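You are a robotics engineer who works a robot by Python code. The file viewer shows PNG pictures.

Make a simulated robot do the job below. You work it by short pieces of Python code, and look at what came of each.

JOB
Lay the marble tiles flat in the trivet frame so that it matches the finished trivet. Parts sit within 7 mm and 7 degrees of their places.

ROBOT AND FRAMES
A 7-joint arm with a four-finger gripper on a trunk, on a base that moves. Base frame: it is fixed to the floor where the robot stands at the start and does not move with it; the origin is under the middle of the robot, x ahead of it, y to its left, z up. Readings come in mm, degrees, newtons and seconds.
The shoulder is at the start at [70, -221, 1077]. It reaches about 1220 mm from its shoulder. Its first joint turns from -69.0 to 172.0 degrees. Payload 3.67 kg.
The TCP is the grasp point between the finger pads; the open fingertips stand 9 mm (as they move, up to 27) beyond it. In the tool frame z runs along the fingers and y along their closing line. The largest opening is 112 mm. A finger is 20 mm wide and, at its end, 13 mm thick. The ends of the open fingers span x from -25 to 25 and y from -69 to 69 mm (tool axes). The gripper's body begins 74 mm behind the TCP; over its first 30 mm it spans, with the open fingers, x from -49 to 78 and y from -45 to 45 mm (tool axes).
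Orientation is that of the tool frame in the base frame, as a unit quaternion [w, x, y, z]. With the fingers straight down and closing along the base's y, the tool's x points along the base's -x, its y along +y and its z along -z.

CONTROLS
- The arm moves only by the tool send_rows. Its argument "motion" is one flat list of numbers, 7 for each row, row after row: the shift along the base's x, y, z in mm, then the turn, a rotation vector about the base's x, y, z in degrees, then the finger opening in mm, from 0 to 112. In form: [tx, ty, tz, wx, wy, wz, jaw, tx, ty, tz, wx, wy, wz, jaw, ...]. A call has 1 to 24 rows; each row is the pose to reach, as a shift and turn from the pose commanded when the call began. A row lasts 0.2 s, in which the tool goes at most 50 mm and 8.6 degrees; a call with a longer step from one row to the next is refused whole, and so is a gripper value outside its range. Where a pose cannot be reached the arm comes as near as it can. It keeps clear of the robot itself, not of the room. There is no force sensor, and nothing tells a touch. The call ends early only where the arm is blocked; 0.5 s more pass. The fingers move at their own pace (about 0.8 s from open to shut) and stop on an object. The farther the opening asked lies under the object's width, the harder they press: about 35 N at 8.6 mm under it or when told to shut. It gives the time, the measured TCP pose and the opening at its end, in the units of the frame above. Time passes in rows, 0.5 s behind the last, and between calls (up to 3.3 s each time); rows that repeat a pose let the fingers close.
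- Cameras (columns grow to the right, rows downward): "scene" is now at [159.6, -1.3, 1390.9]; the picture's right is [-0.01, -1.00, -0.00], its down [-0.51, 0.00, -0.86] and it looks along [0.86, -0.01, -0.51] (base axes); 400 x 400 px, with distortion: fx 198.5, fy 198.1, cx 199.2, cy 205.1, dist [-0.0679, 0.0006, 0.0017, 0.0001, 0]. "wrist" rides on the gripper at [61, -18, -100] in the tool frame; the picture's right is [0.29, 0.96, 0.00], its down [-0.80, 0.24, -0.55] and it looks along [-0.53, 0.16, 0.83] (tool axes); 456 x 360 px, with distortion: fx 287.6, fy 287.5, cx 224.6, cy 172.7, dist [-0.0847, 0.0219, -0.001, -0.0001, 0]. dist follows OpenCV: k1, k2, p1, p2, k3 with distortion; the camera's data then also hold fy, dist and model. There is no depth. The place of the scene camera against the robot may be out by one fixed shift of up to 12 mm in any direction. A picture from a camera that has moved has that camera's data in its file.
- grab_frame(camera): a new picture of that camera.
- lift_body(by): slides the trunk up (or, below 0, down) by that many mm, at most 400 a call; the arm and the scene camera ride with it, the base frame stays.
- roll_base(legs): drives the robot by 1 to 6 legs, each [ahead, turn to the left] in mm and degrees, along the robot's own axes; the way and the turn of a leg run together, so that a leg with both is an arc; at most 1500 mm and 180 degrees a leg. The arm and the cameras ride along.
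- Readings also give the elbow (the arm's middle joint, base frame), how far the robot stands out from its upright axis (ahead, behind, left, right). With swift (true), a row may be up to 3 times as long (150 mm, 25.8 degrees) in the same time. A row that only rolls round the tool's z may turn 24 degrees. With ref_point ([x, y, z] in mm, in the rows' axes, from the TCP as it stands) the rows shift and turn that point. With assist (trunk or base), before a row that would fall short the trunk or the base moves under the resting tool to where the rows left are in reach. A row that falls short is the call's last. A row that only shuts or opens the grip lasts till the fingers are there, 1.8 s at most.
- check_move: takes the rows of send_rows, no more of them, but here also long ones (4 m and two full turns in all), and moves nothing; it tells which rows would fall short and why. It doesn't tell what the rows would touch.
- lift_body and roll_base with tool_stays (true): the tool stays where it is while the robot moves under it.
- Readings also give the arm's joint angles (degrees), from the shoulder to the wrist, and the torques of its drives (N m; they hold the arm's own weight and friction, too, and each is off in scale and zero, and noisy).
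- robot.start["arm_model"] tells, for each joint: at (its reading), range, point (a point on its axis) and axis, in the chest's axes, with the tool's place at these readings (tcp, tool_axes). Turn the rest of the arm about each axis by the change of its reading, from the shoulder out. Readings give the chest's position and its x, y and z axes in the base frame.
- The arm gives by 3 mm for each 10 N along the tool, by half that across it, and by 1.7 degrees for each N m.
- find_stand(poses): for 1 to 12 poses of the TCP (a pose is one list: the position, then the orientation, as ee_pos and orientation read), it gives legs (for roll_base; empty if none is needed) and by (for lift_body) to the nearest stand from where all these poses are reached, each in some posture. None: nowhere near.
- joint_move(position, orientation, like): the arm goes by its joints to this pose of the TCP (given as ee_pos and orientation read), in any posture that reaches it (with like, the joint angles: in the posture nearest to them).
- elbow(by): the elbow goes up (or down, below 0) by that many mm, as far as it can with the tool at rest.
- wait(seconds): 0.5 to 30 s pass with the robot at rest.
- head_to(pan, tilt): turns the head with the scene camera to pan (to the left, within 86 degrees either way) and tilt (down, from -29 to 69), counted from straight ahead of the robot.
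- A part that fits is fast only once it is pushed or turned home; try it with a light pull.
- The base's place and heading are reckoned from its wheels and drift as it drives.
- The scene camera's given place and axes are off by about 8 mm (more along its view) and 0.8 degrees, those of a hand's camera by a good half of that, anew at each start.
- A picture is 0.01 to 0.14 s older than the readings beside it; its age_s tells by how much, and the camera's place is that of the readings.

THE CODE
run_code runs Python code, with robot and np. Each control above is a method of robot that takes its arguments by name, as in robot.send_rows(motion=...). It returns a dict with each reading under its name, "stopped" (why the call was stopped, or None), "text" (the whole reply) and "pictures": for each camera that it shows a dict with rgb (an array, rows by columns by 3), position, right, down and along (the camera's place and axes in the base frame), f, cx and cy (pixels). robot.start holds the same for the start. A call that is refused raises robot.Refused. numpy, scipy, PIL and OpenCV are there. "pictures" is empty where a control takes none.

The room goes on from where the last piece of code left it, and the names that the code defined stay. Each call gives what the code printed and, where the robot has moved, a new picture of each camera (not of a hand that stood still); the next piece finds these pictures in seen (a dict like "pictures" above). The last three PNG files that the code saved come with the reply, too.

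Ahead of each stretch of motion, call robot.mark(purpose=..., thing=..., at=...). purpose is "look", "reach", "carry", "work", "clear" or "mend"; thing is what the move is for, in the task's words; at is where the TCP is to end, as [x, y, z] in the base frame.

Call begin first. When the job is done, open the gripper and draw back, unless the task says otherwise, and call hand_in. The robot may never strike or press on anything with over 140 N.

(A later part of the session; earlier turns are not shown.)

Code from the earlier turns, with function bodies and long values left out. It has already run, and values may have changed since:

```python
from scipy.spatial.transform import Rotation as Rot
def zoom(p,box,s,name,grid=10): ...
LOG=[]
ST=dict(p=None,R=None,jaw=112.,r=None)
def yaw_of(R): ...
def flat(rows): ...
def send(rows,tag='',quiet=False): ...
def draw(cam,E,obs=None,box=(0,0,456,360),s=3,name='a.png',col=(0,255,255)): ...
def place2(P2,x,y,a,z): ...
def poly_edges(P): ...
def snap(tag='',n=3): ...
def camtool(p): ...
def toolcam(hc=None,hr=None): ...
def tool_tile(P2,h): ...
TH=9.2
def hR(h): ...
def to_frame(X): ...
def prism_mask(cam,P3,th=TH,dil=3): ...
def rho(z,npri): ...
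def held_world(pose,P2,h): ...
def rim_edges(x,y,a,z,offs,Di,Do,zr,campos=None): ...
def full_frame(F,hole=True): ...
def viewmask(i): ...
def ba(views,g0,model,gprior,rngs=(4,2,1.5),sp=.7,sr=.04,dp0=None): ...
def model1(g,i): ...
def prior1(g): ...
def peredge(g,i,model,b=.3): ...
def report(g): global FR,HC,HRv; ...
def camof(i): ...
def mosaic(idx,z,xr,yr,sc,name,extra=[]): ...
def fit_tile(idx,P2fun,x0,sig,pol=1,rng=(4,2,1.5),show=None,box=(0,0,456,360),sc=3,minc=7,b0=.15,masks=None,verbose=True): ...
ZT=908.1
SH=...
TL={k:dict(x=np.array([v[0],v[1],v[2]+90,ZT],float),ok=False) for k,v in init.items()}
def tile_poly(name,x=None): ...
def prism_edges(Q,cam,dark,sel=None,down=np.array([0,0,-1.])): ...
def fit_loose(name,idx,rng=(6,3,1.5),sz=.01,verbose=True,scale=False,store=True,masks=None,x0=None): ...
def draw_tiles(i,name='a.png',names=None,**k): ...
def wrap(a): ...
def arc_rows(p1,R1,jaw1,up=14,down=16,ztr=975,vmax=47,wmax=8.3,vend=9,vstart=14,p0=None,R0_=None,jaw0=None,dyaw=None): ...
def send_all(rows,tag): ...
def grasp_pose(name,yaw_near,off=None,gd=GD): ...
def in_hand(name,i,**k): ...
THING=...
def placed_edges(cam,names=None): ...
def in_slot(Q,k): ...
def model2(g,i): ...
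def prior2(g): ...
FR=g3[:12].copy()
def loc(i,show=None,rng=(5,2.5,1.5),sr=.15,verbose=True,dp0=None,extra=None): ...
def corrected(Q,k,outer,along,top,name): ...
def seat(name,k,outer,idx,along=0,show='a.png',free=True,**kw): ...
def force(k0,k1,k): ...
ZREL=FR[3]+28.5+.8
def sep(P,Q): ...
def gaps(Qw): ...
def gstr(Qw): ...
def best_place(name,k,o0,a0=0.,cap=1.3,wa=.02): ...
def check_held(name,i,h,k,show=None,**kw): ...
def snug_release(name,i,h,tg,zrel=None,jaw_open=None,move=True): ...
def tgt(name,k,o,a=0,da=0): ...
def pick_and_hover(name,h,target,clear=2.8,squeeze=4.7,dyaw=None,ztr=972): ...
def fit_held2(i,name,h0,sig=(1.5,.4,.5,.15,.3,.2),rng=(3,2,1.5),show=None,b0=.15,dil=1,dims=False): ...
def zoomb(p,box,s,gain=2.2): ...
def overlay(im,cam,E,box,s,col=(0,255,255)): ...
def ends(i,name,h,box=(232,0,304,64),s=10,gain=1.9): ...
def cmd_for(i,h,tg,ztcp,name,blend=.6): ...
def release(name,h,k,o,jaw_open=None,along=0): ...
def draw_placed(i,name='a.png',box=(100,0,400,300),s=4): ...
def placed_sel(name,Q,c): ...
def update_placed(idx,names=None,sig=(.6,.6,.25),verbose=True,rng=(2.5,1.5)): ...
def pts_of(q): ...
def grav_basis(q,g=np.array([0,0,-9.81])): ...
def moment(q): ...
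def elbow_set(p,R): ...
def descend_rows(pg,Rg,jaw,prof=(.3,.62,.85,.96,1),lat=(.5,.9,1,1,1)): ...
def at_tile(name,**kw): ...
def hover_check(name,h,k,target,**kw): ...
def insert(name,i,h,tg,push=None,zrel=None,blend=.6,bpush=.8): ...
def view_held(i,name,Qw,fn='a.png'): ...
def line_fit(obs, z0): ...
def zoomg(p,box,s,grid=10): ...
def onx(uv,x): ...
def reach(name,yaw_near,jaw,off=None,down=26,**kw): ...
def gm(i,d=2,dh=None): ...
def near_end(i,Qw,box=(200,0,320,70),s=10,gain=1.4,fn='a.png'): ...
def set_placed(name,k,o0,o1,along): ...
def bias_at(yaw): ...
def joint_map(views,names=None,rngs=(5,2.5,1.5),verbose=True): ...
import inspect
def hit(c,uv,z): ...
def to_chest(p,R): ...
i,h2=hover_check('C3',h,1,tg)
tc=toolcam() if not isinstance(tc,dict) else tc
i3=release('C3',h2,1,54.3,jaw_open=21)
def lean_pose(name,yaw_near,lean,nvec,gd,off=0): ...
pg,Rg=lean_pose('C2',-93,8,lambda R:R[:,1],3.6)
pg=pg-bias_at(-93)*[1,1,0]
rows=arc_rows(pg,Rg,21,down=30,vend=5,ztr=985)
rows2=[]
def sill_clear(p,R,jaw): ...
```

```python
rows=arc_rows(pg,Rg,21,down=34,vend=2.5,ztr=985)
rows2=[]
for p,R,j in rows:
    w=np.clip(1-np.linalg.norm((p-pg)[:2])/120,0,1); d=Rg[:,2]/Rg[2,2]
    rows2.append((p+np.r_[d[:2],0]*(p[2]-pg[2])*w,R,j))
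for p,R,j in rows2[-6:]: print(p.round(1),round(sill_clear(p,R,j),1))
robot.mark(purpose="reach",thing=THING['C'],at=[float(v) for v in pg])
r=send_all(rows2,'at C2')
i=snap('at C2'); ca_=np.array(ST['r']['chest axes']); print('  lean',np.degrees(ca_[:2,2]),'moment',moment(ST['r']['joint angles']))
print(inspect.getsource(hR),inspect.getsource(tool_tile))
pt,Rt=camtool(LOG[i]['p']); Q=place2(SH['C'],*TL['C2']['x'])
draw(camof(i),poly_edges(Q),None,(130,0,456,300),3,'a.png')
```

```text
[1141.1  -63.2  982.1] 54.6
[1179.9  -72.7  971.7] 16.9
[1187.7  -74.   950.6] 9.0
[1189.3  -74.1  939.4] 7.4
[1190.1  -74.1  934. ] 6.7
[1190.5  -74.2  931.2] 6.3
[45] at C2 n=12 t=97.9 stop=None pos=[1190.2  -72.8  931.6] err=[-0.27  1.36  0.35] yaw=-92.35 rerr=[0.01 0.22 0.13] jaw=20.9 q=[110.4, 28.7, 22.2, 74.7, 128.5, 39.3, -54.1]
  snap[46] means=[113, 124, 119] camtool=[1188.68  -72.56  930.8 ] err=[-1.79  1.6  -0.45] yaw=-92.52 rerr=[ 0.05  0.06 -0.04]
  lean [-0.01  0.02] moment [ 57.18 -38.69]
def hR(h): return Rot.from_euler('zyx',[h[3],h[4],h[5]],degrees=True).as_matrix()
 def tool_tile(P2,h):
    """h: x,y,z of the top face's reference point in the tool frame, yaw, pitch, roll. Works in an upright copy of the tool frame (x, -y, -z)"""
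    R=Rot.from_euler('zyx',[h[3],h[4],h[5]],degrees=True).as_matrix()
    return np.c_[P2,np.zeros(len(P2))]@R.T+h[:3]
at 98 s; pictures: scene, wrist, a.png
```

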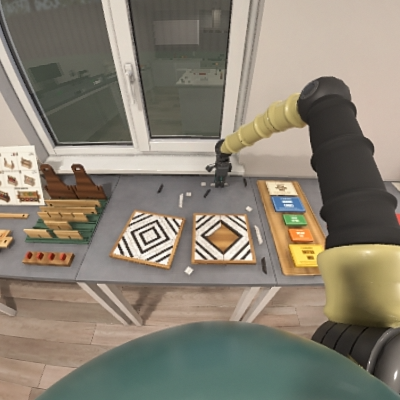

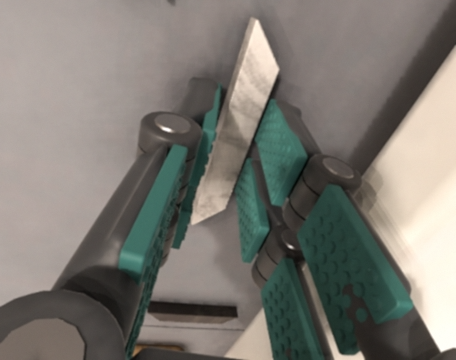

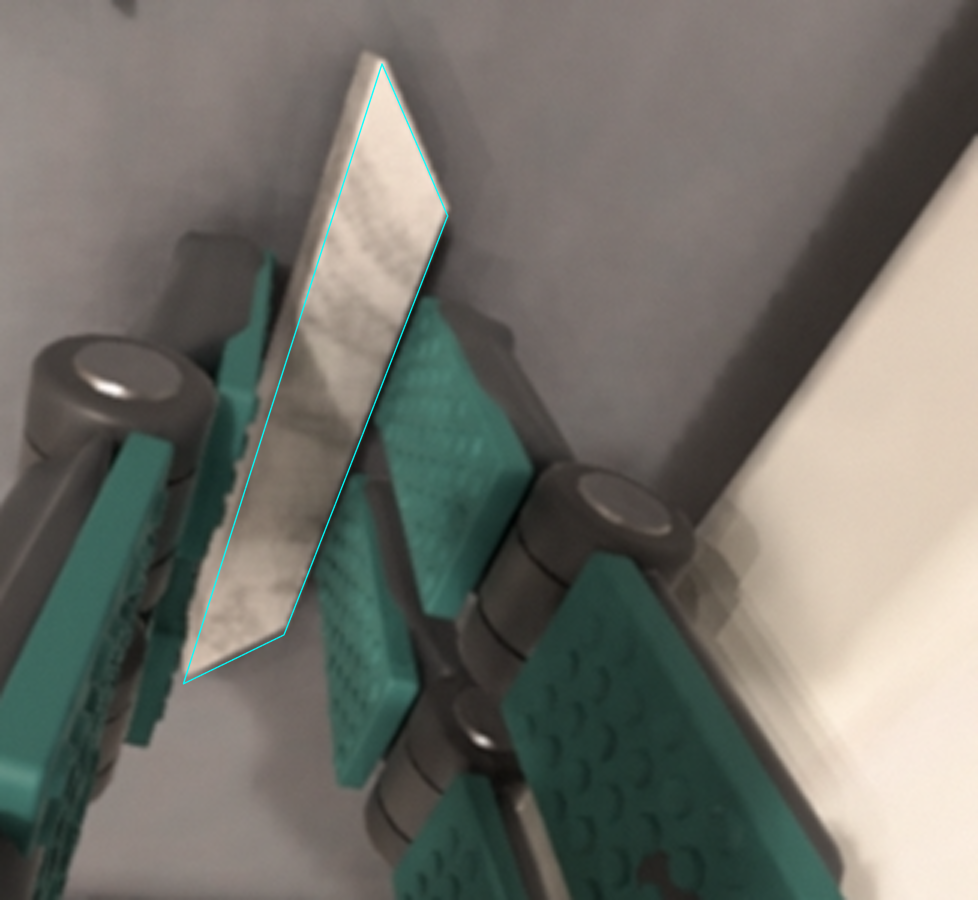

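```python
h=np.array([0.6,0.03,-23.2,180,0,0])
tg=best_place('C2',3,51.5,cap=2.0)
i=pick_and_hover('C2',h,tg,clear=3.6,ztr=980)
ca_=np.array(ST['r']['chest axes']); print('  lean',np.degrees(ca_[:2,2]))
pose=loc(i); h2=fit_held2(i,'C2',h,sig=(1.5,.6,.8,.2,.4,4),show='b.png'); LOG[i]['held']=(SH['C'],h2)
update_placed([i]); Qw=held_world(pose,SH['C'],h2); print(in_slot(Qw,3).round(2).tolist(),gstr(Qw)); view_held(i,'C2',Qw)
```

```text
best C2 [51.33 -0.01 -0.03] {'B3': 2.82, 'B2': 2.62, 'B4': 2.62}
[46] over slot C2 n=14 t=101.4 stop=None pos=[813.7 -57.1 952.8] err=[0.84 1.81 1.13] yaw=-50.57 rerr=[0.15 0.31 0.16] jaw=15.4 q=[131.7, 24.4, 4.4, 128.5, 94.7, 19.4, -47.1]
  snap[47] means=[119, 111, 115] camtool=[811.95 -56.14 952.66] err=[-0.91  2.77  1.  ] yaw=-50.58 rerr=[-0.03  0.28  0.15]
  lean [-0.01  0.02]
  loc[47] dp=[ 0.47 -1.95  0.23 -0.06 -0.12 -0.03  0.33] n=811 med=0.071 sd=[0.08 0.11 0.05 0.03] true-cmd=[-0.44  0.82  1.23] rot-cmd=[-0.09  0.16  0.12]
  held [  0.51  -0.14 -22.88 179.97   0.15   4.78   0.    -0.  ] d [-0.09 -0.17  0.32 -0.03  0.15  4.78] n [65 19 63 45] res [0.04, -0.07, 0.04, -0.0]
  A1 k2 outer 80.32 80.27 along -0.11 moved [-0.07  0.08  0.1 ] n [[0, 0, 52]]
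  A3 k0 outer 80.47 80.39 along 0.24 moved [ 0.01 -0.01 -0.01] n [[10, 0, 17]]
  A2 k3 outer 80.41 79.95 along -0.07 moved [-0.16 -0.13  0.09] n [[58, 0, 52]]
  A4 k1 outer 80.33 79.86 along 0.06 moved [-0.3  -0.25  0.09] n [[28, 0, 58]]
  B3 k3 outer 66.07 66.17 along 0.09 moved [-0.05 -0.04 -0.  ] n [[10]]
  B2 k0 outer 66.07 65.75 along 0.09 moved [-0.01  0.02 -0.  ] n [[3, 9]]
  B4 k2 outer 66.46 66.08 along 0.43 moved [-0.12  0.15  0.19] n [[32]]
  C3 k1 outer 53.15 54.09 along 0.96 moved [-0.29  0.32  0.08] n [[69, 15, 56]]
[[51.06, -51.47, 14.16], [50.94, 51.63, 14.38], [36.52, 37.12, 13.1], [36.6, -36.98, 12.94]] {'B3': 3.12, 'B2': 2.5, 'B4': 2.75}
at 101 s; pictures: scene, wrist, b.png, a.png
```

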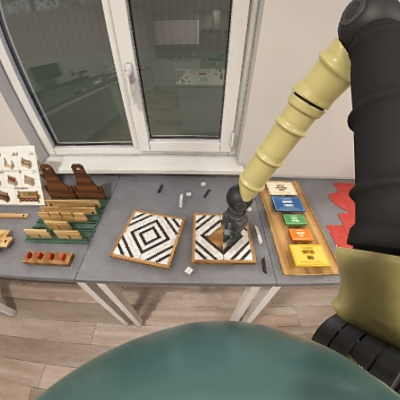

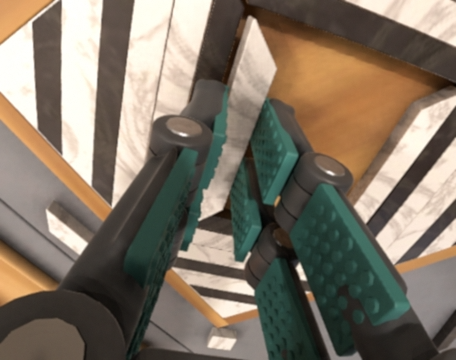

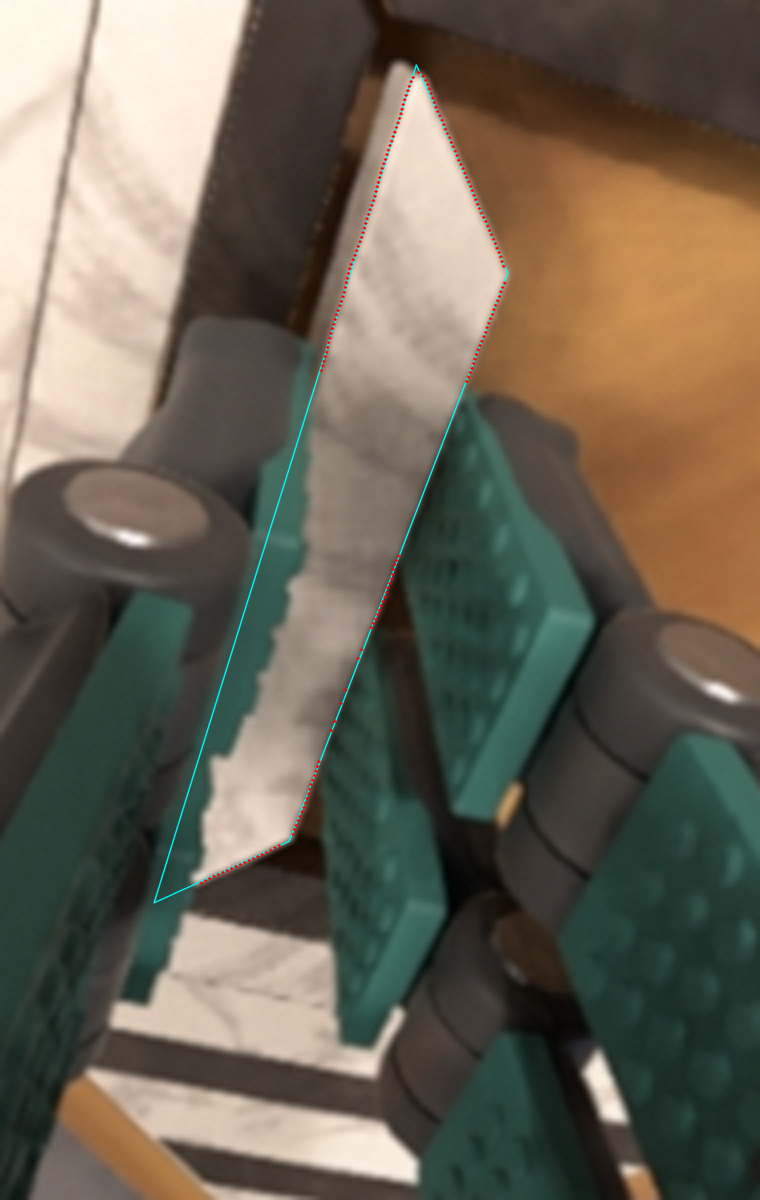

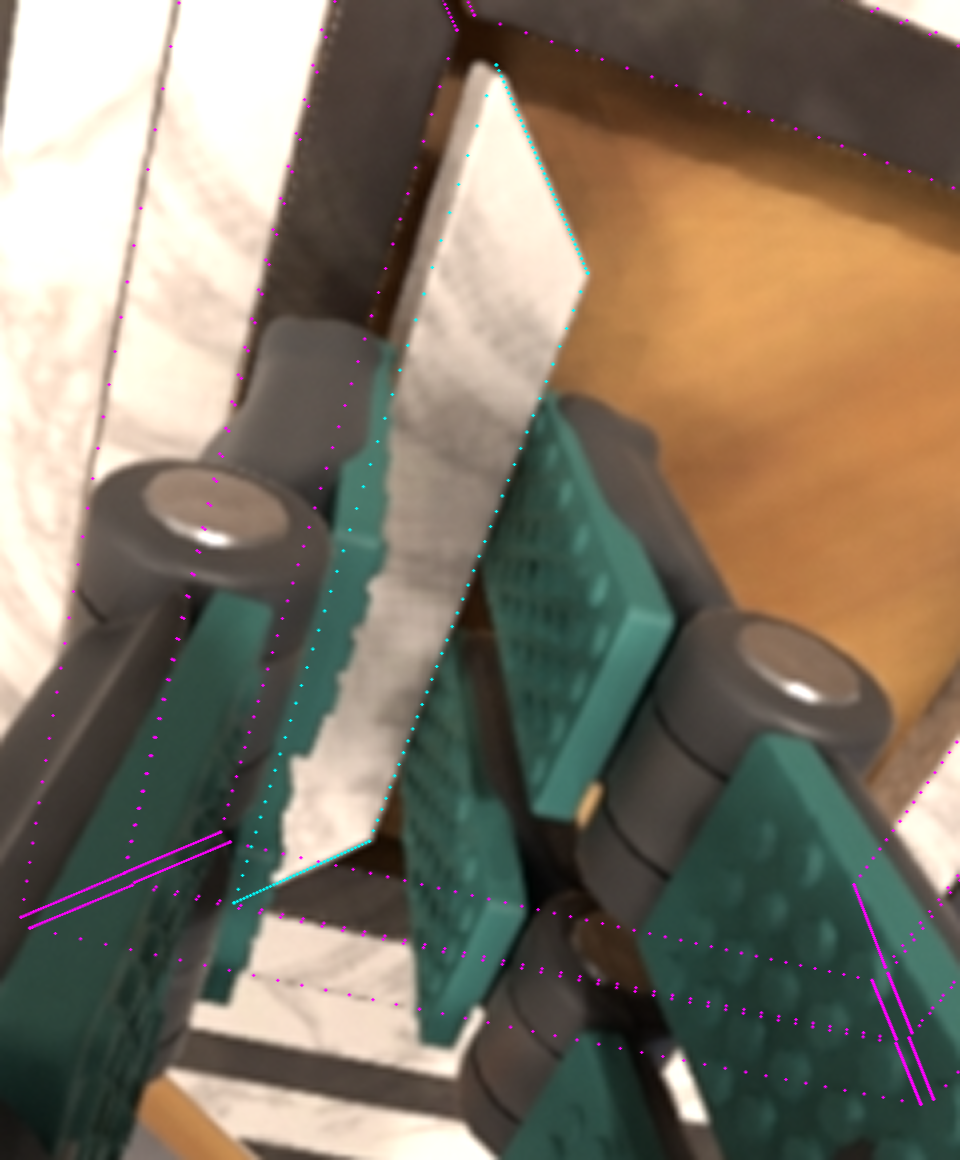

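```python
tg=tgt('C2',3,51.2,0.0)
i2=insert('C2',i,h2,tg,push=tgt('C2',3,54.1,0.0),blend=.4,bpush=.4)
h3,Qw=check_held('C2',i2,h2,3,sig=(1.5,.6,.8,.2,.4,3)); view_held(i2,'C2',Qw)
```

```text
insert [[-0.18, -0.04, -2.43], [-0.18, -0.04, -4.43], [-0.18, -0.04, -7.02], [-2.42, -1.87, -7.02]]
[47] in C2 n=4 t=102.6 stop=None pos=[811.5 -58.6 944.3] err=[ 1.07  2.19 -0.35] yaw=-50.41 rerr=[-0.05  0.15  0.32] jaw=15.5 q=[131.0, 23.9, 3.9, 128.6, 92.3, 18.4, -44.8]
  snap[48] means=[114, 108, 103] camtool=[810.53 -58.1  945.48] err=[0.1  2.68 0.83] yaw=-50.49 rerr=[0.06 0.09 0.25]
  loc[48] dp=[-0.47 -0.99 -0.19 -0.09 -0.02 -0.12  0.33] n=799 med=0.073 sd=[0.07 0.1  0.05 0.03] true-cmd=[-0.37  1.69  0.64] rot-cmd=[-0.04  0.08  0.13]
  held [  0.5   -0.12 -22.72 179.96   0.18   5.67   0.     0.  ] d [-0.02  0.02  0.16 -0.01  0.03  0.89] n [66 19 65 44] res [-0.04, -0.04, -0.01, 0.03]
[[53.49, -52.16, 6.78], [53.37, 50.94, 7.08], [38.96, 36.42, 5.58], [39.05, -37.68, 5.37]] {'B3': 0.69, 'B2': 3.2, 'B4': 2.05} tcp z 945.29
at 103 s; pictures: scene, wrist, a.png
```

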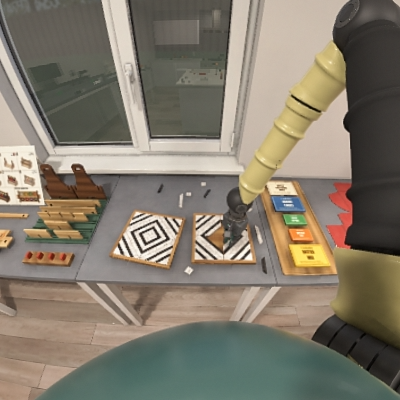

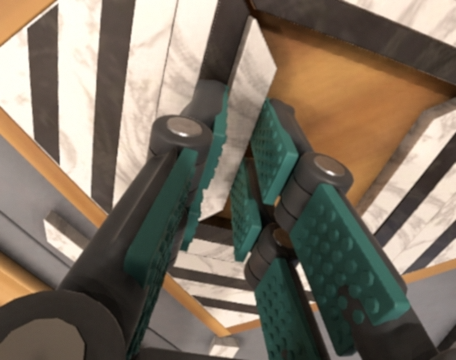

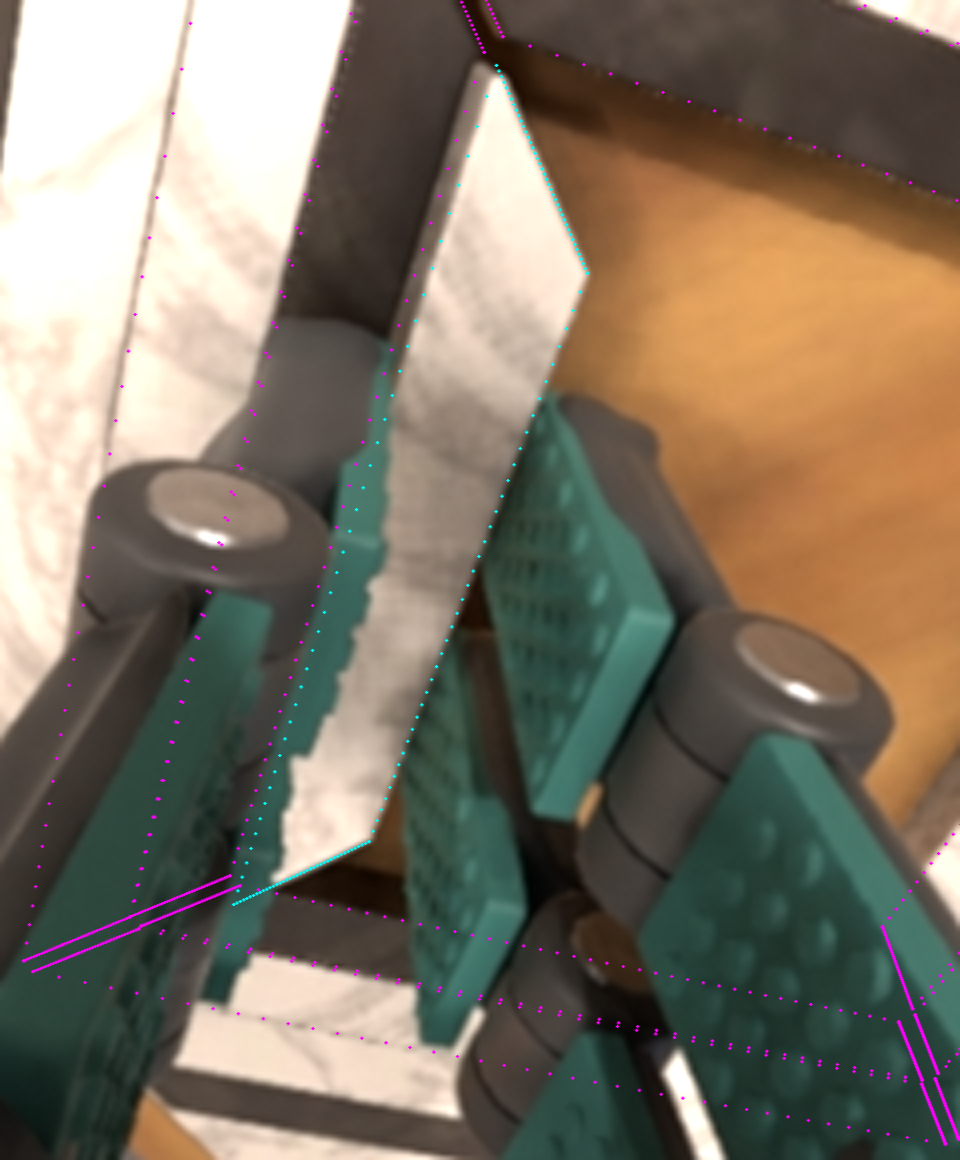

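```python
h2f=h2.copy(); h2f[5]=0
i3=release('C2',h2f,3,54,jaw_open=21); update_placed([i3],['C2','B3','C3']); draw_placed(i3)
```

```text
[48] open C2 n=1 t=103.1 stop=None pos=[810.4 -60.3 946.3] err=[-0.03  0.49  1.65] yaw=-50.41 rerr=[-0.05  0.15  0.32] jaw=20.7 q=[131.0, 23.9, 3.8, 128.7, 92.0, 18.3, -44.5]
  snap[49] means=[102, 107, 120] camtool=[809.05 -58.44 944.68] err=[-1.38  2.35  0.03] yaw=-50.44 rerr=[0.13 0.16 0.3 ]
  loc[49] dp=[-0.02 -0.96  0.75 -0.14 -0.09 -0.14  0.32] n=807 med=0.072 sd=[0.07 0.1  0.05 0.03] true-cmd=[-1.4   1.38  0.78] rot-cmd=[-0.01  0.07  0.16]
  C2 k3 outer 52.78 52.85 along -0.64 moved [ 0.49  0.4  -0.1 ] n [[0, 0, 36]]
  C3 k1 outer 53.28 53.95 along 0.81 moved [ 0.1  -0.13  0.15] n [[57, 8, 55]]
at 103 s; pictures: scene, wrist, a.png
```

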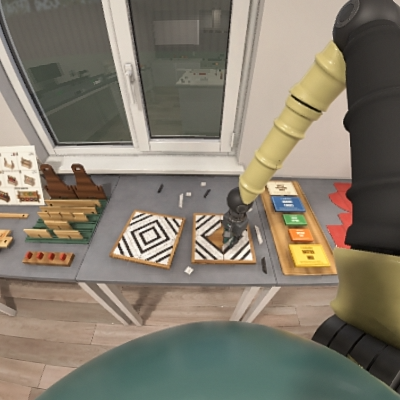

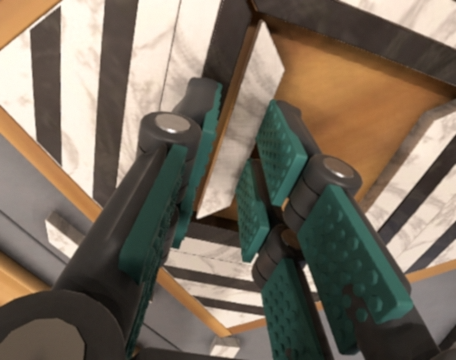

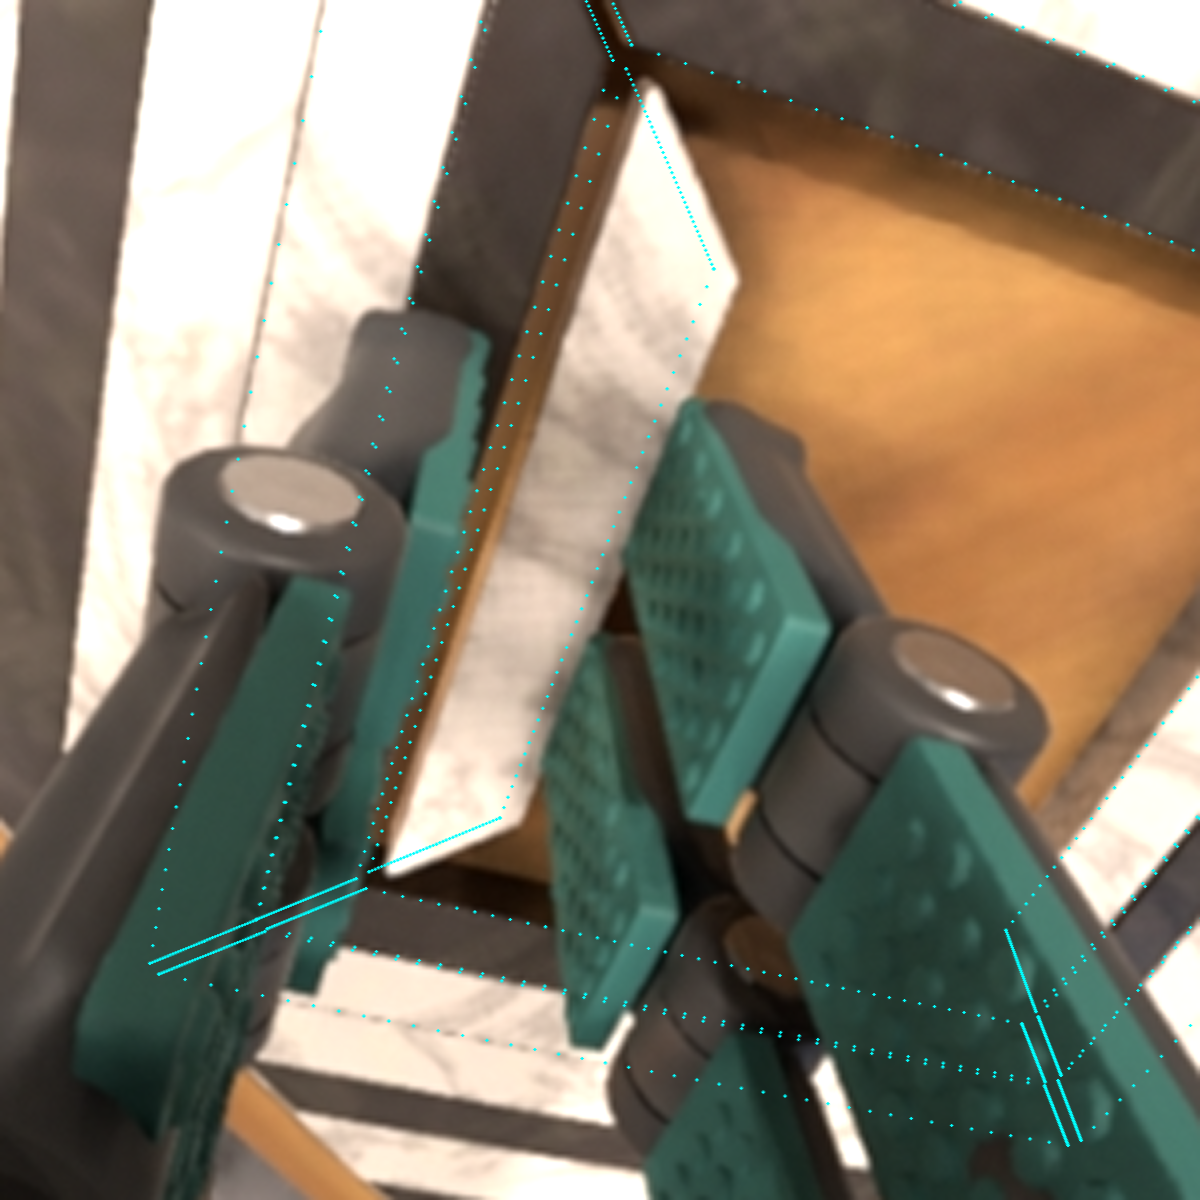

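```python
set_placed('C2',3,49.8,49.8,-.5); update_placed([i3],['C2'],sig=(1.5,1.5,.5),rng=(3,2,1.5)); draw_placed(i3)
```

```text
  C2 k3 outer 50.12 50.16 along -0.59 moved [-0.32 -0.15 -0.02] n [[103, 16, 25, 25]]
at 103 s; pictures: a.png
```

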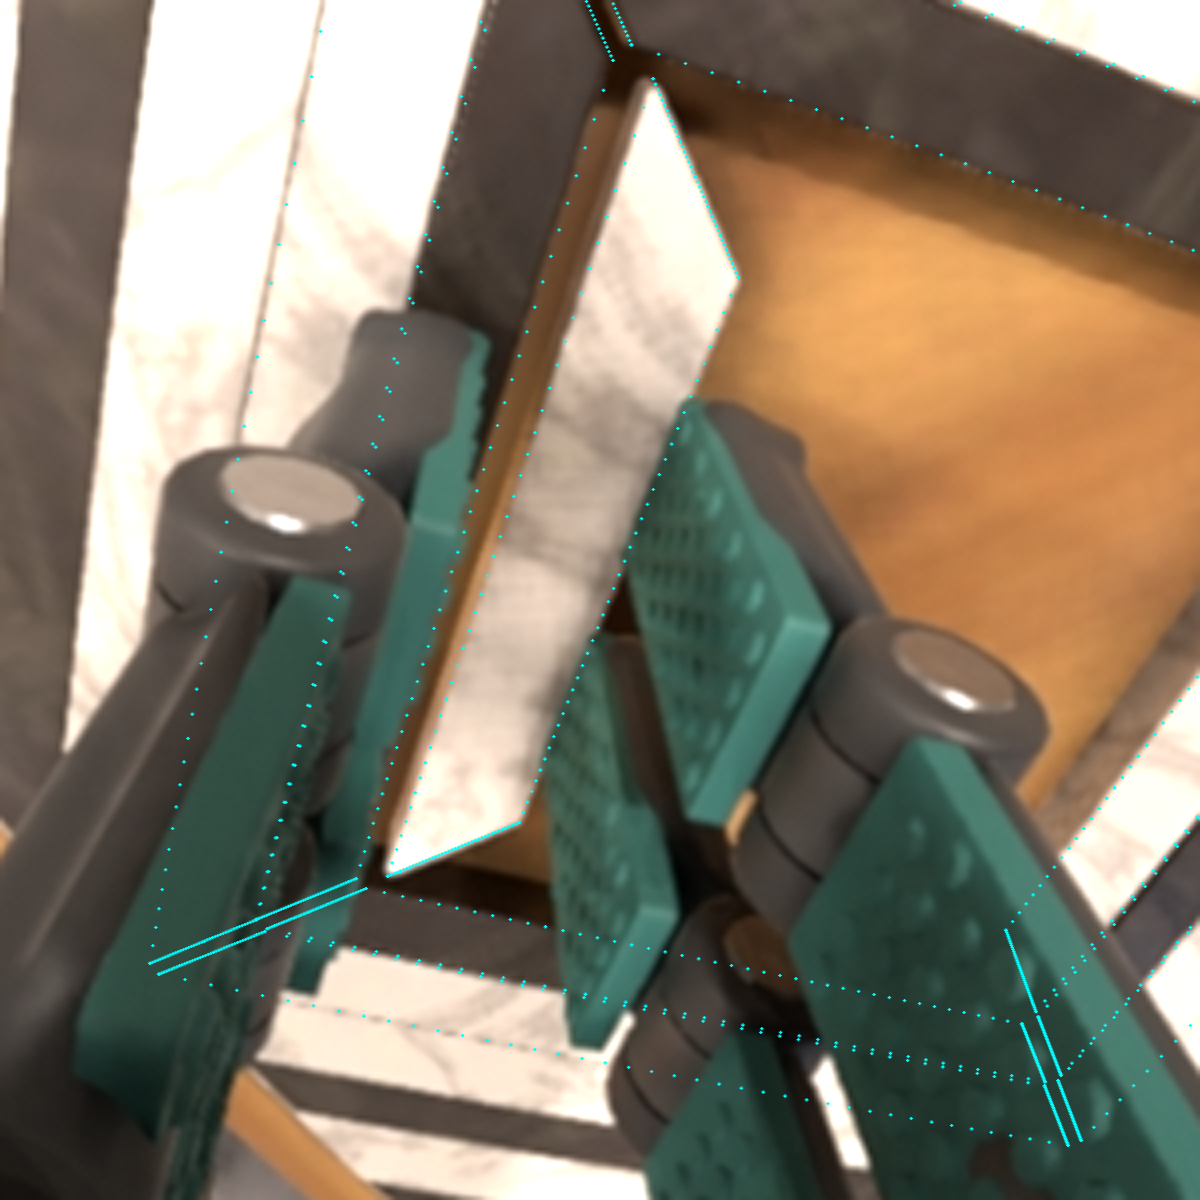

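```python
i,h=reach('D2',-31,21)
```

```text
[49] at D2 n=11 t=105.9 stop=None pos=[1128.2    3.7  931.4] err=[-0.1   2.08  0.7 ] yaw=-31.69 rerr=[ 0.03  0.11 -0.3 ] jaw=20.7 q=[108.9, 29.3, 31.3, 79.8, 123.2, 48.4, -106.8]
  snap[50] means=[109, 116, 110] camtool=[1126.88    3.78  931.21] err=[-1.42  2.16  0.51] yaw=-31.54 rerr=[ 0.2   0.13 -0.16]
  lean [-0.01  0.03] moment [ 56.71 -35.88]
  expected [  -1.53    0.63  -23.1  -179.84    0.      0.  ]
  held [   0.21   -0.13  -23.02 -179.65    0.      0.      0.     -0.  ] d [ 1.74 -0.76  0.08  0.19  0.    0.  ] n [66 24 20 33] res [0.01, -0.05, 0.09, -0.02]
at 106 s; pictures: scene, wrist, a.png
```

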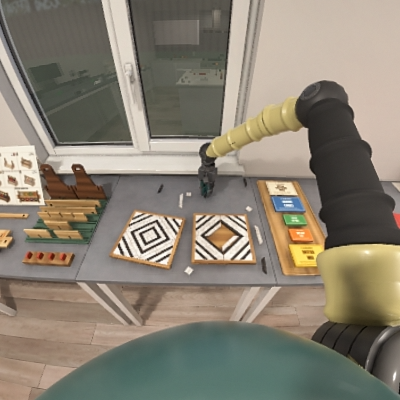

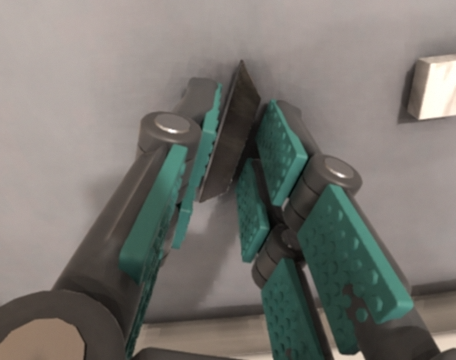

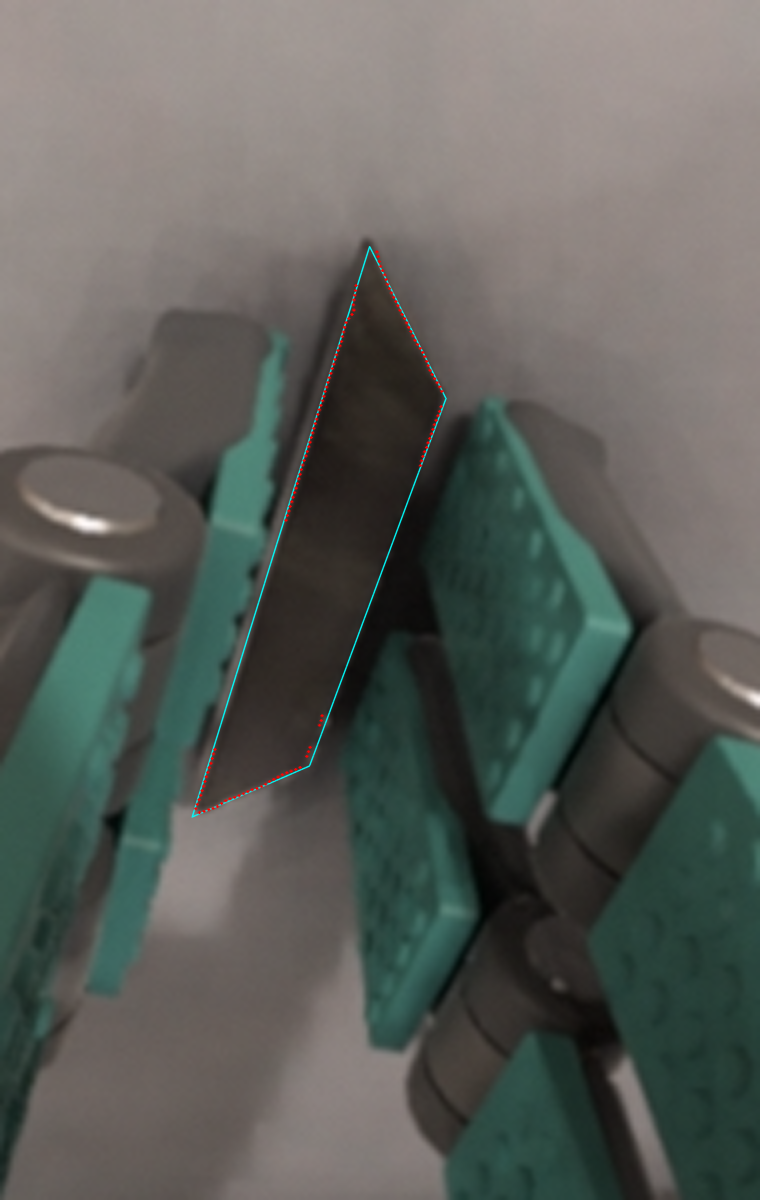

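```python
h=np.array([0.2,0.03,-22.7,180,0,0])
tg=tgt('D2',3,33.0,0.0)
i,h2=hover_check('D2',h,3,tg)
```

```text
[50] over slot D2 n=12 t=108.9 stop=None pos=[826.3 -46.2 950.5] err=[0.51 1.62 0.13] yaw=-50.57 rerr=[-0.05  0.15  0.13] jaw=11.7 q=[130.9, 23.1, 5.4, 126.9, 97.9, 19.4, -49.1]
  snap[51] means=[110, 109, 109] camtool=[824.25 -46.43 951.17] err=[-1.54  1.39  0.8 ] yaw=-50.45 rerr=[-0.09 -0.01  0.25]
  lean [-0.02  0.03] moment [ 42.83 -33.27]
  loc[51] dp=[ 0.43 -0.09 -0.11 -0.1   0.05 -0.12  0.33] n=819 med=0.061 sd=[0.1  0.14 0.05 0.04] true-cmd=[-1.11  1.3   0.7 ] rot-cmd=[-0.19  0.04  0.14]
  held [  0.62   0.12 -22.75 180.    -0.     0.    -0.    -0.  ] d [ 0.42  0.09 -0.05 -0.   -0.    0.  ] n [20 15  2 32] res [-0.04, 0.02, 0.79, 0.01]
  A1 k2 outer 80.36 80.29 along -0.11 moved [-0.02  0.02  0.01] n [[0, 0, 56]]
  A3 k0 outer 80.52 80.43 along 0.24 moved [ 0.03 -0.03  0.  ] n [[12, 0, 14]]
  A2 k3 outer 80.65 80.21 along -0.07 moved [-0.19 -0.16 -0.01] n [[107, 0, 91]]
  A4 k1 outer 80.33 80.00 along 0.05 moved [ 0.05  0.04 -0.05] n [[45, 0, 73]]
  B3 k3 outer 66.31 66.48 along 0.09 moved [-0.21 -0.18 -0.04] n [[55]]
  B2 k0 outer 66.04 65.73 along 0.09 moved [-0.02  0.02 -0.  ] n [[9, 10]]
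  B4 k2 outer 66.60 65.92 along 0.45 moved [ 0.01 -0.01  0.13] n [[38]]
  C3 k1 outer 53.17 54.21 along 1.00 moved [-0.08  0.22 -0.2 ] n [[72, 23, 39]]
  C2 k3 outer 50.21 50.41 along -0.97 moved [-0.36  0.18 -0.09] n [[55, 0, 16, 25]]
[[33.25, -37.14, 11.88], [33.09, 34.86, 12.03], [21.21, 22.93, 11.98], [21.33, -25.26, 11.88]] {'C2': 2.48}
at 109 s; pictures: scene, wrist, a.png
```

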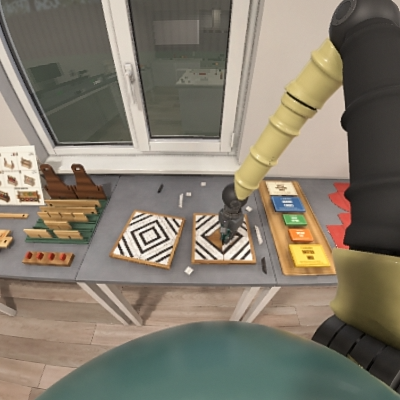

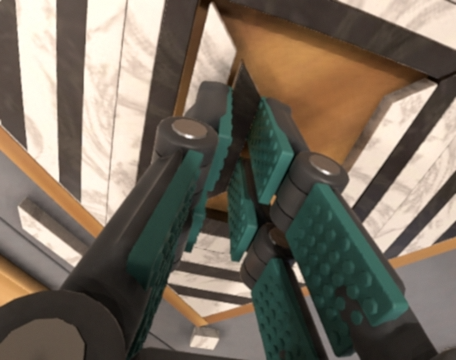

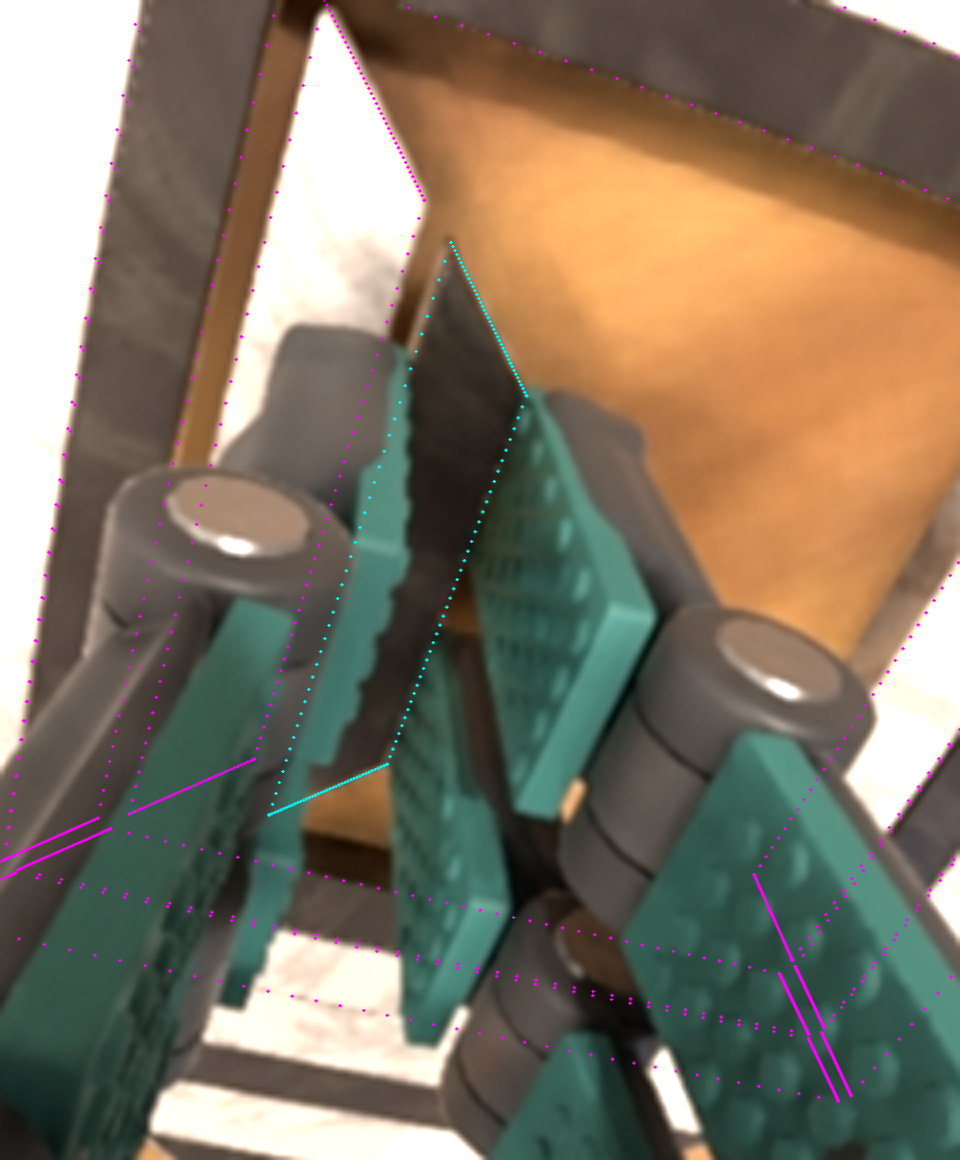

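```python
def insert2(name,i,h,tg,pushes,zrel=None,blend=.4,bpush=.4):
    zrel=ZREL if zrel is None else zrel; j=ST['jaw']; z0=FR[3]+TH-h[2]
    rows=[(*cmd_for(i,h,tg,z,name,blend),j) for z in (z0+1.8,z0-.2,zrel)]
    for p_ in pushes: rows.append((*cmd_for(i,h,p_,zrel,name,bpush),j))
    print('  insert',[(r_[0]-ST['p']).round(2).tolist() for r_ in rows])
    r=send(rows,'in '+name); i2=snap('in '+name); LOG[i2]['held']=(SH[name[0]],h); LOG[i2]['name']=name
    return i2
i2=insert2('D2',i,h2,tgt('D2',3,33.3,-.3),[tgt('D2',3,37.3,0.1),tgt('D2',3,40.0,0.4)])
h3,Qw=check_held('D2',i2,h2,3); set_placed('C2',3,54.2,54.2,-.5); update_placed([i2],['C2'],sig=(1.5,1.5,.5),rng=(3,2,1.5)); view_held(i2,'D2',Qw)
```

```text
insert [[0.22, -0.58, -0.94], [0.22, -0.58, -2.94], [0.22, -0.58, -5.4], [-2.62, -3.42, -5.4], [-4.52, -5.36, -5.4]]
[51] in D2 n=5 t=110.2 stop=None pos=[821.2 -52.5 946.3] err=[-0.06  0.69  1.33] yaw=-50.57 rerr=[0.   0.   0.21] jaw=11.7 q=[130.5, 22.8, 4.3, 127.2, 95.5, 18.1, -47.2]
  snap[52] means=[116, 99, 111] camtool=[821.25 -50.91 945.88] err=[-0.01  2.27  0.91] yaw=-50.43 rerr=[-0.03  0.05  0.34]
  loc[52] dp=[-0.49 -1.02 -0.44 -0.14 -0.08 -0.08  0.32] n=792 med=0.063 sd=[0.1  0.14 0.05 0.04] true-cmd=[-0.5   1.25  0.47] rot-cmd=[-0.17 -0.03  0.26]
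  held [  0.81   0.37 -22.55 180.05   0.1   -0.     0.     0.  ] d [ 0.19  0.24  0.21  0.06  0.1  -0.  ] n [14 15  0 32] res [-2.17, -0.22, -0.15]
[[39.99, -35.6, 6.37], [39.69, 36.4, 6.69], [27.84, 24.45, 6.62], [28.04, -23.75, 6.41]] {'C2': -4.25} tcp z 945.44
  C2 k3 outer 54.44 54.73 along -0.56 moved [-0.32 -0.21 -0.16] n [[55, 0, 1, 25]]
at 110 s; pictures: scene, wrist, a.png
```

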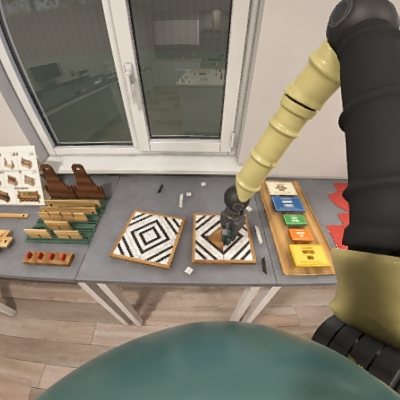

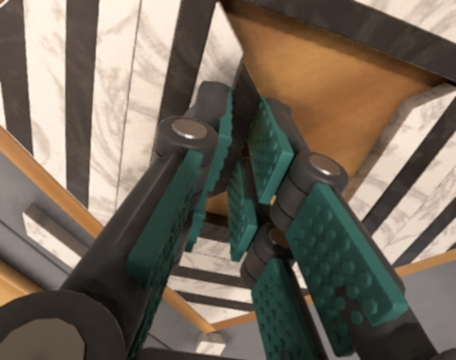

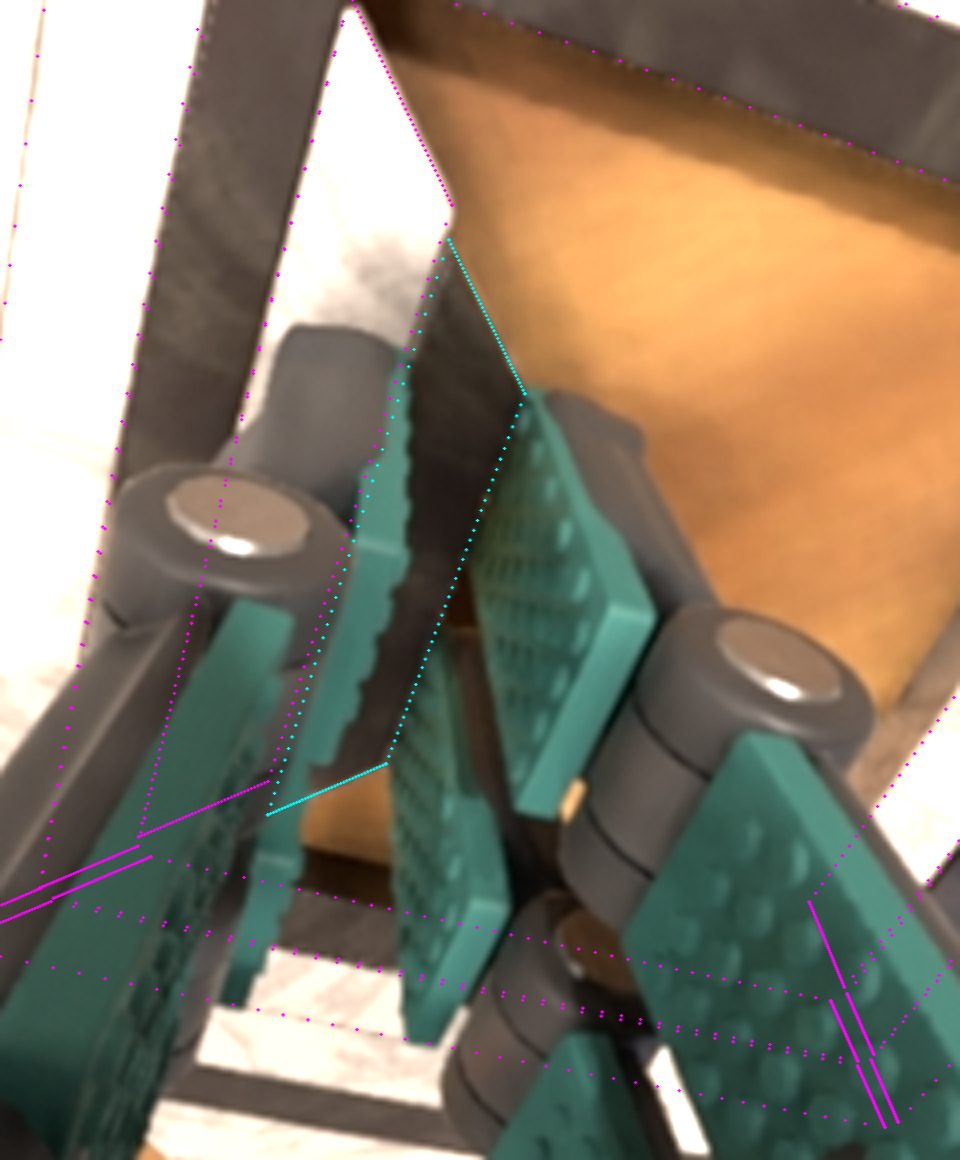

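```python
i3=release('D2',h2,3,39.8,jaw_open=21); update_placed([i3],['C2','D2','C3'],sig=(1,1,.4),rng=(3,2,1.5)); draw_placed(i3)
```

```text
[52] open D2 n=1 t=110.8 stop=None pos=[821.1 -52.7 946.2] err=[-0.16  0.49  1.23] yaw=-50.57 rerr=[-0.05  0.15  0.21] jaw=20.8 q=[130.5, 22.8, 4.4, 127.2, 95.6, 18.2, -47.3]
  snap[53] means=[106, 99, 110] camtool=[821.16 -51.06 945.75] err=[-0.1   2.13  0.78] yaw=-50.44 rerr=[-0.06  0.1   0.34]
  loc[53] dp=[-0.4  -1.   -0.17 -0.11 -0.09 -0.14  0.32] n=804 med=0.065 sd=[0.1  0.13 0.05 0.04] true-cmd=[-0.5   1.12  0.61] rot-cmd=[-0.17  0.01  0.2 ]
  C2 k3 outer 54.43 54.30 along -0.45 moved [0.22 0.08 0.24] n [[37, 0, 29, 25]]
  D2 k3 outer 39.10 37.88 along 1.01 moved [1.07 0.44 0.8 ] n [[13, 12, 18]]
  C3 k1 outer 53.15 54.30 along 0.92 moved [ 0.07 -0.04 -0.06] n [[68, 19, 42]]
at 111 s; pictures: scene, wrist, a.png
```

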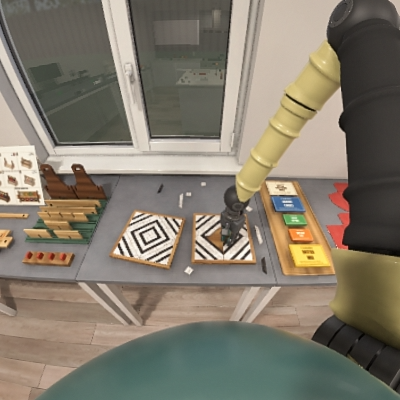

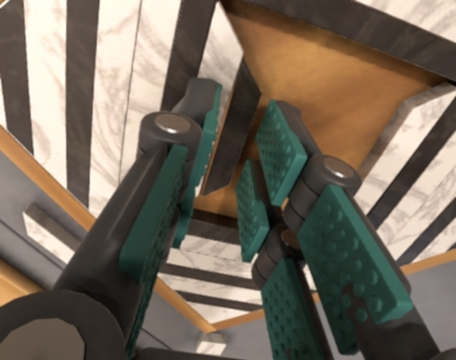

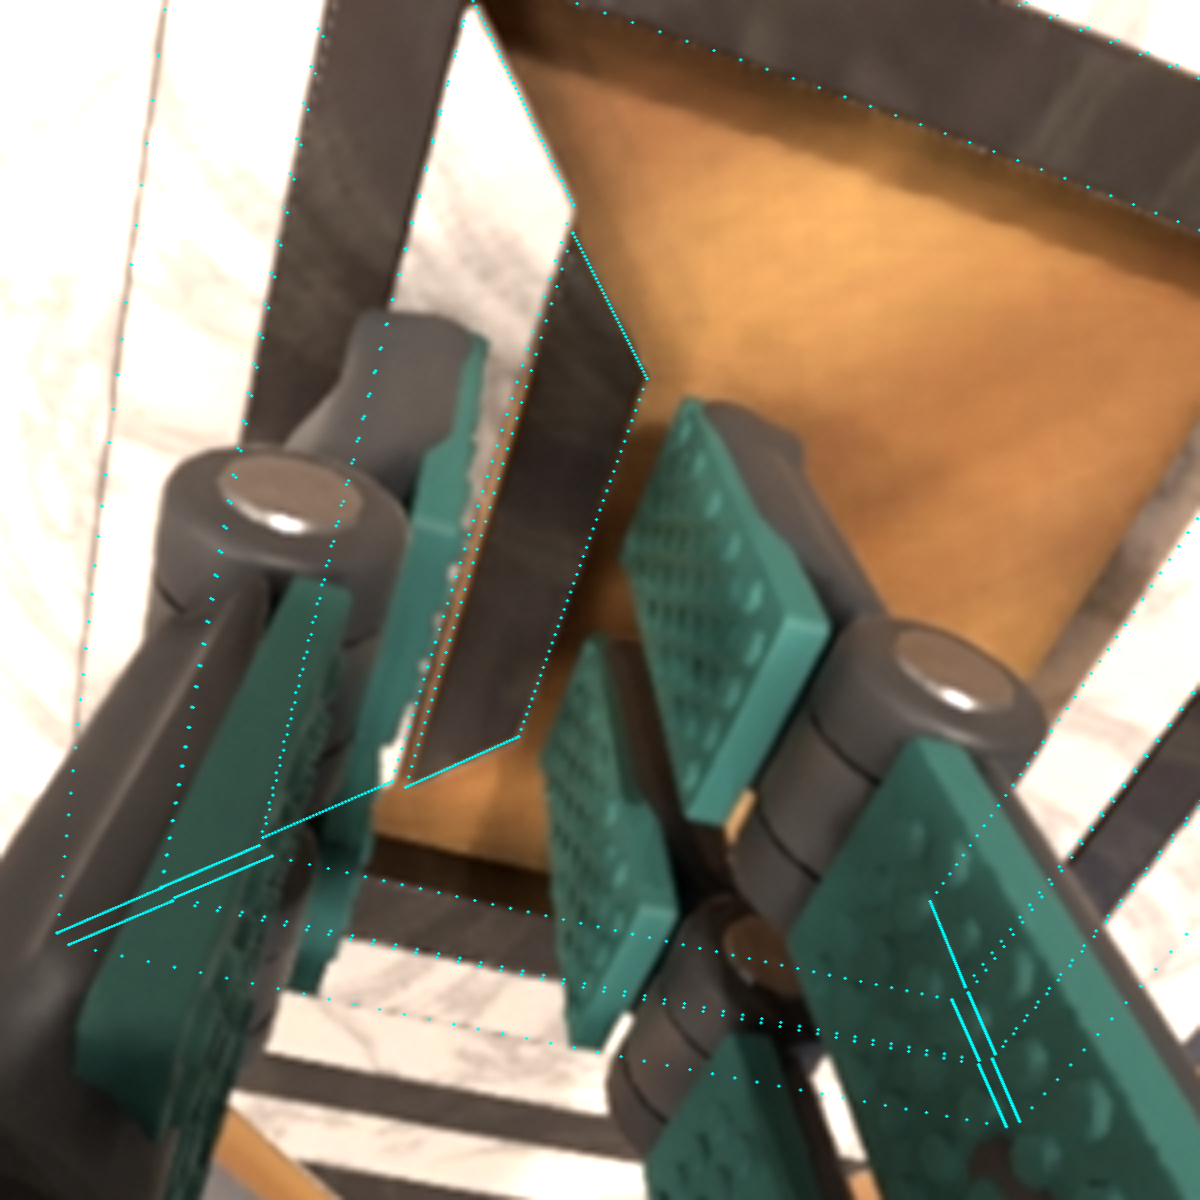

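```python
i,h=reach('C1',-4,21,off=1)
```

```text
[53] at C1 n=11 t=113.3 stop=None pos=[1083.1  140.2  931.2] err=[0.92 2.06 0.5 ] yaw=-4.01 rerr=[ 0.01  0.23 -0.02] jaw=20.8 q=[107.1, 21.7, 37.3, 82.8, 118.4, 49.2, -120.4]
  snap[54] means=[120, 112, 111] camtool=[1082.14  141.12  931.93] err=[-0.04  2.99  1.23] yaw=-3.92 rerr=[0.02 0.26 0.07]
  lean [-0.02  0.01] moment [ 57.73 -27.5 ]
  expected [ -0.79   2.12 -23.82 179.93   0.     0.  ]
  held [ -0.66  -0.19 -22.73 180.1    0.    -0.     0.     0.  ] d [ 0.13 -2.31  1.09  0.17  0.   -0.  ] n [ 81  26 123  45] res [-0.15, -0.04, 0.01, -0.02]
at 113 s; pictures: scene, wrist, a.png
```

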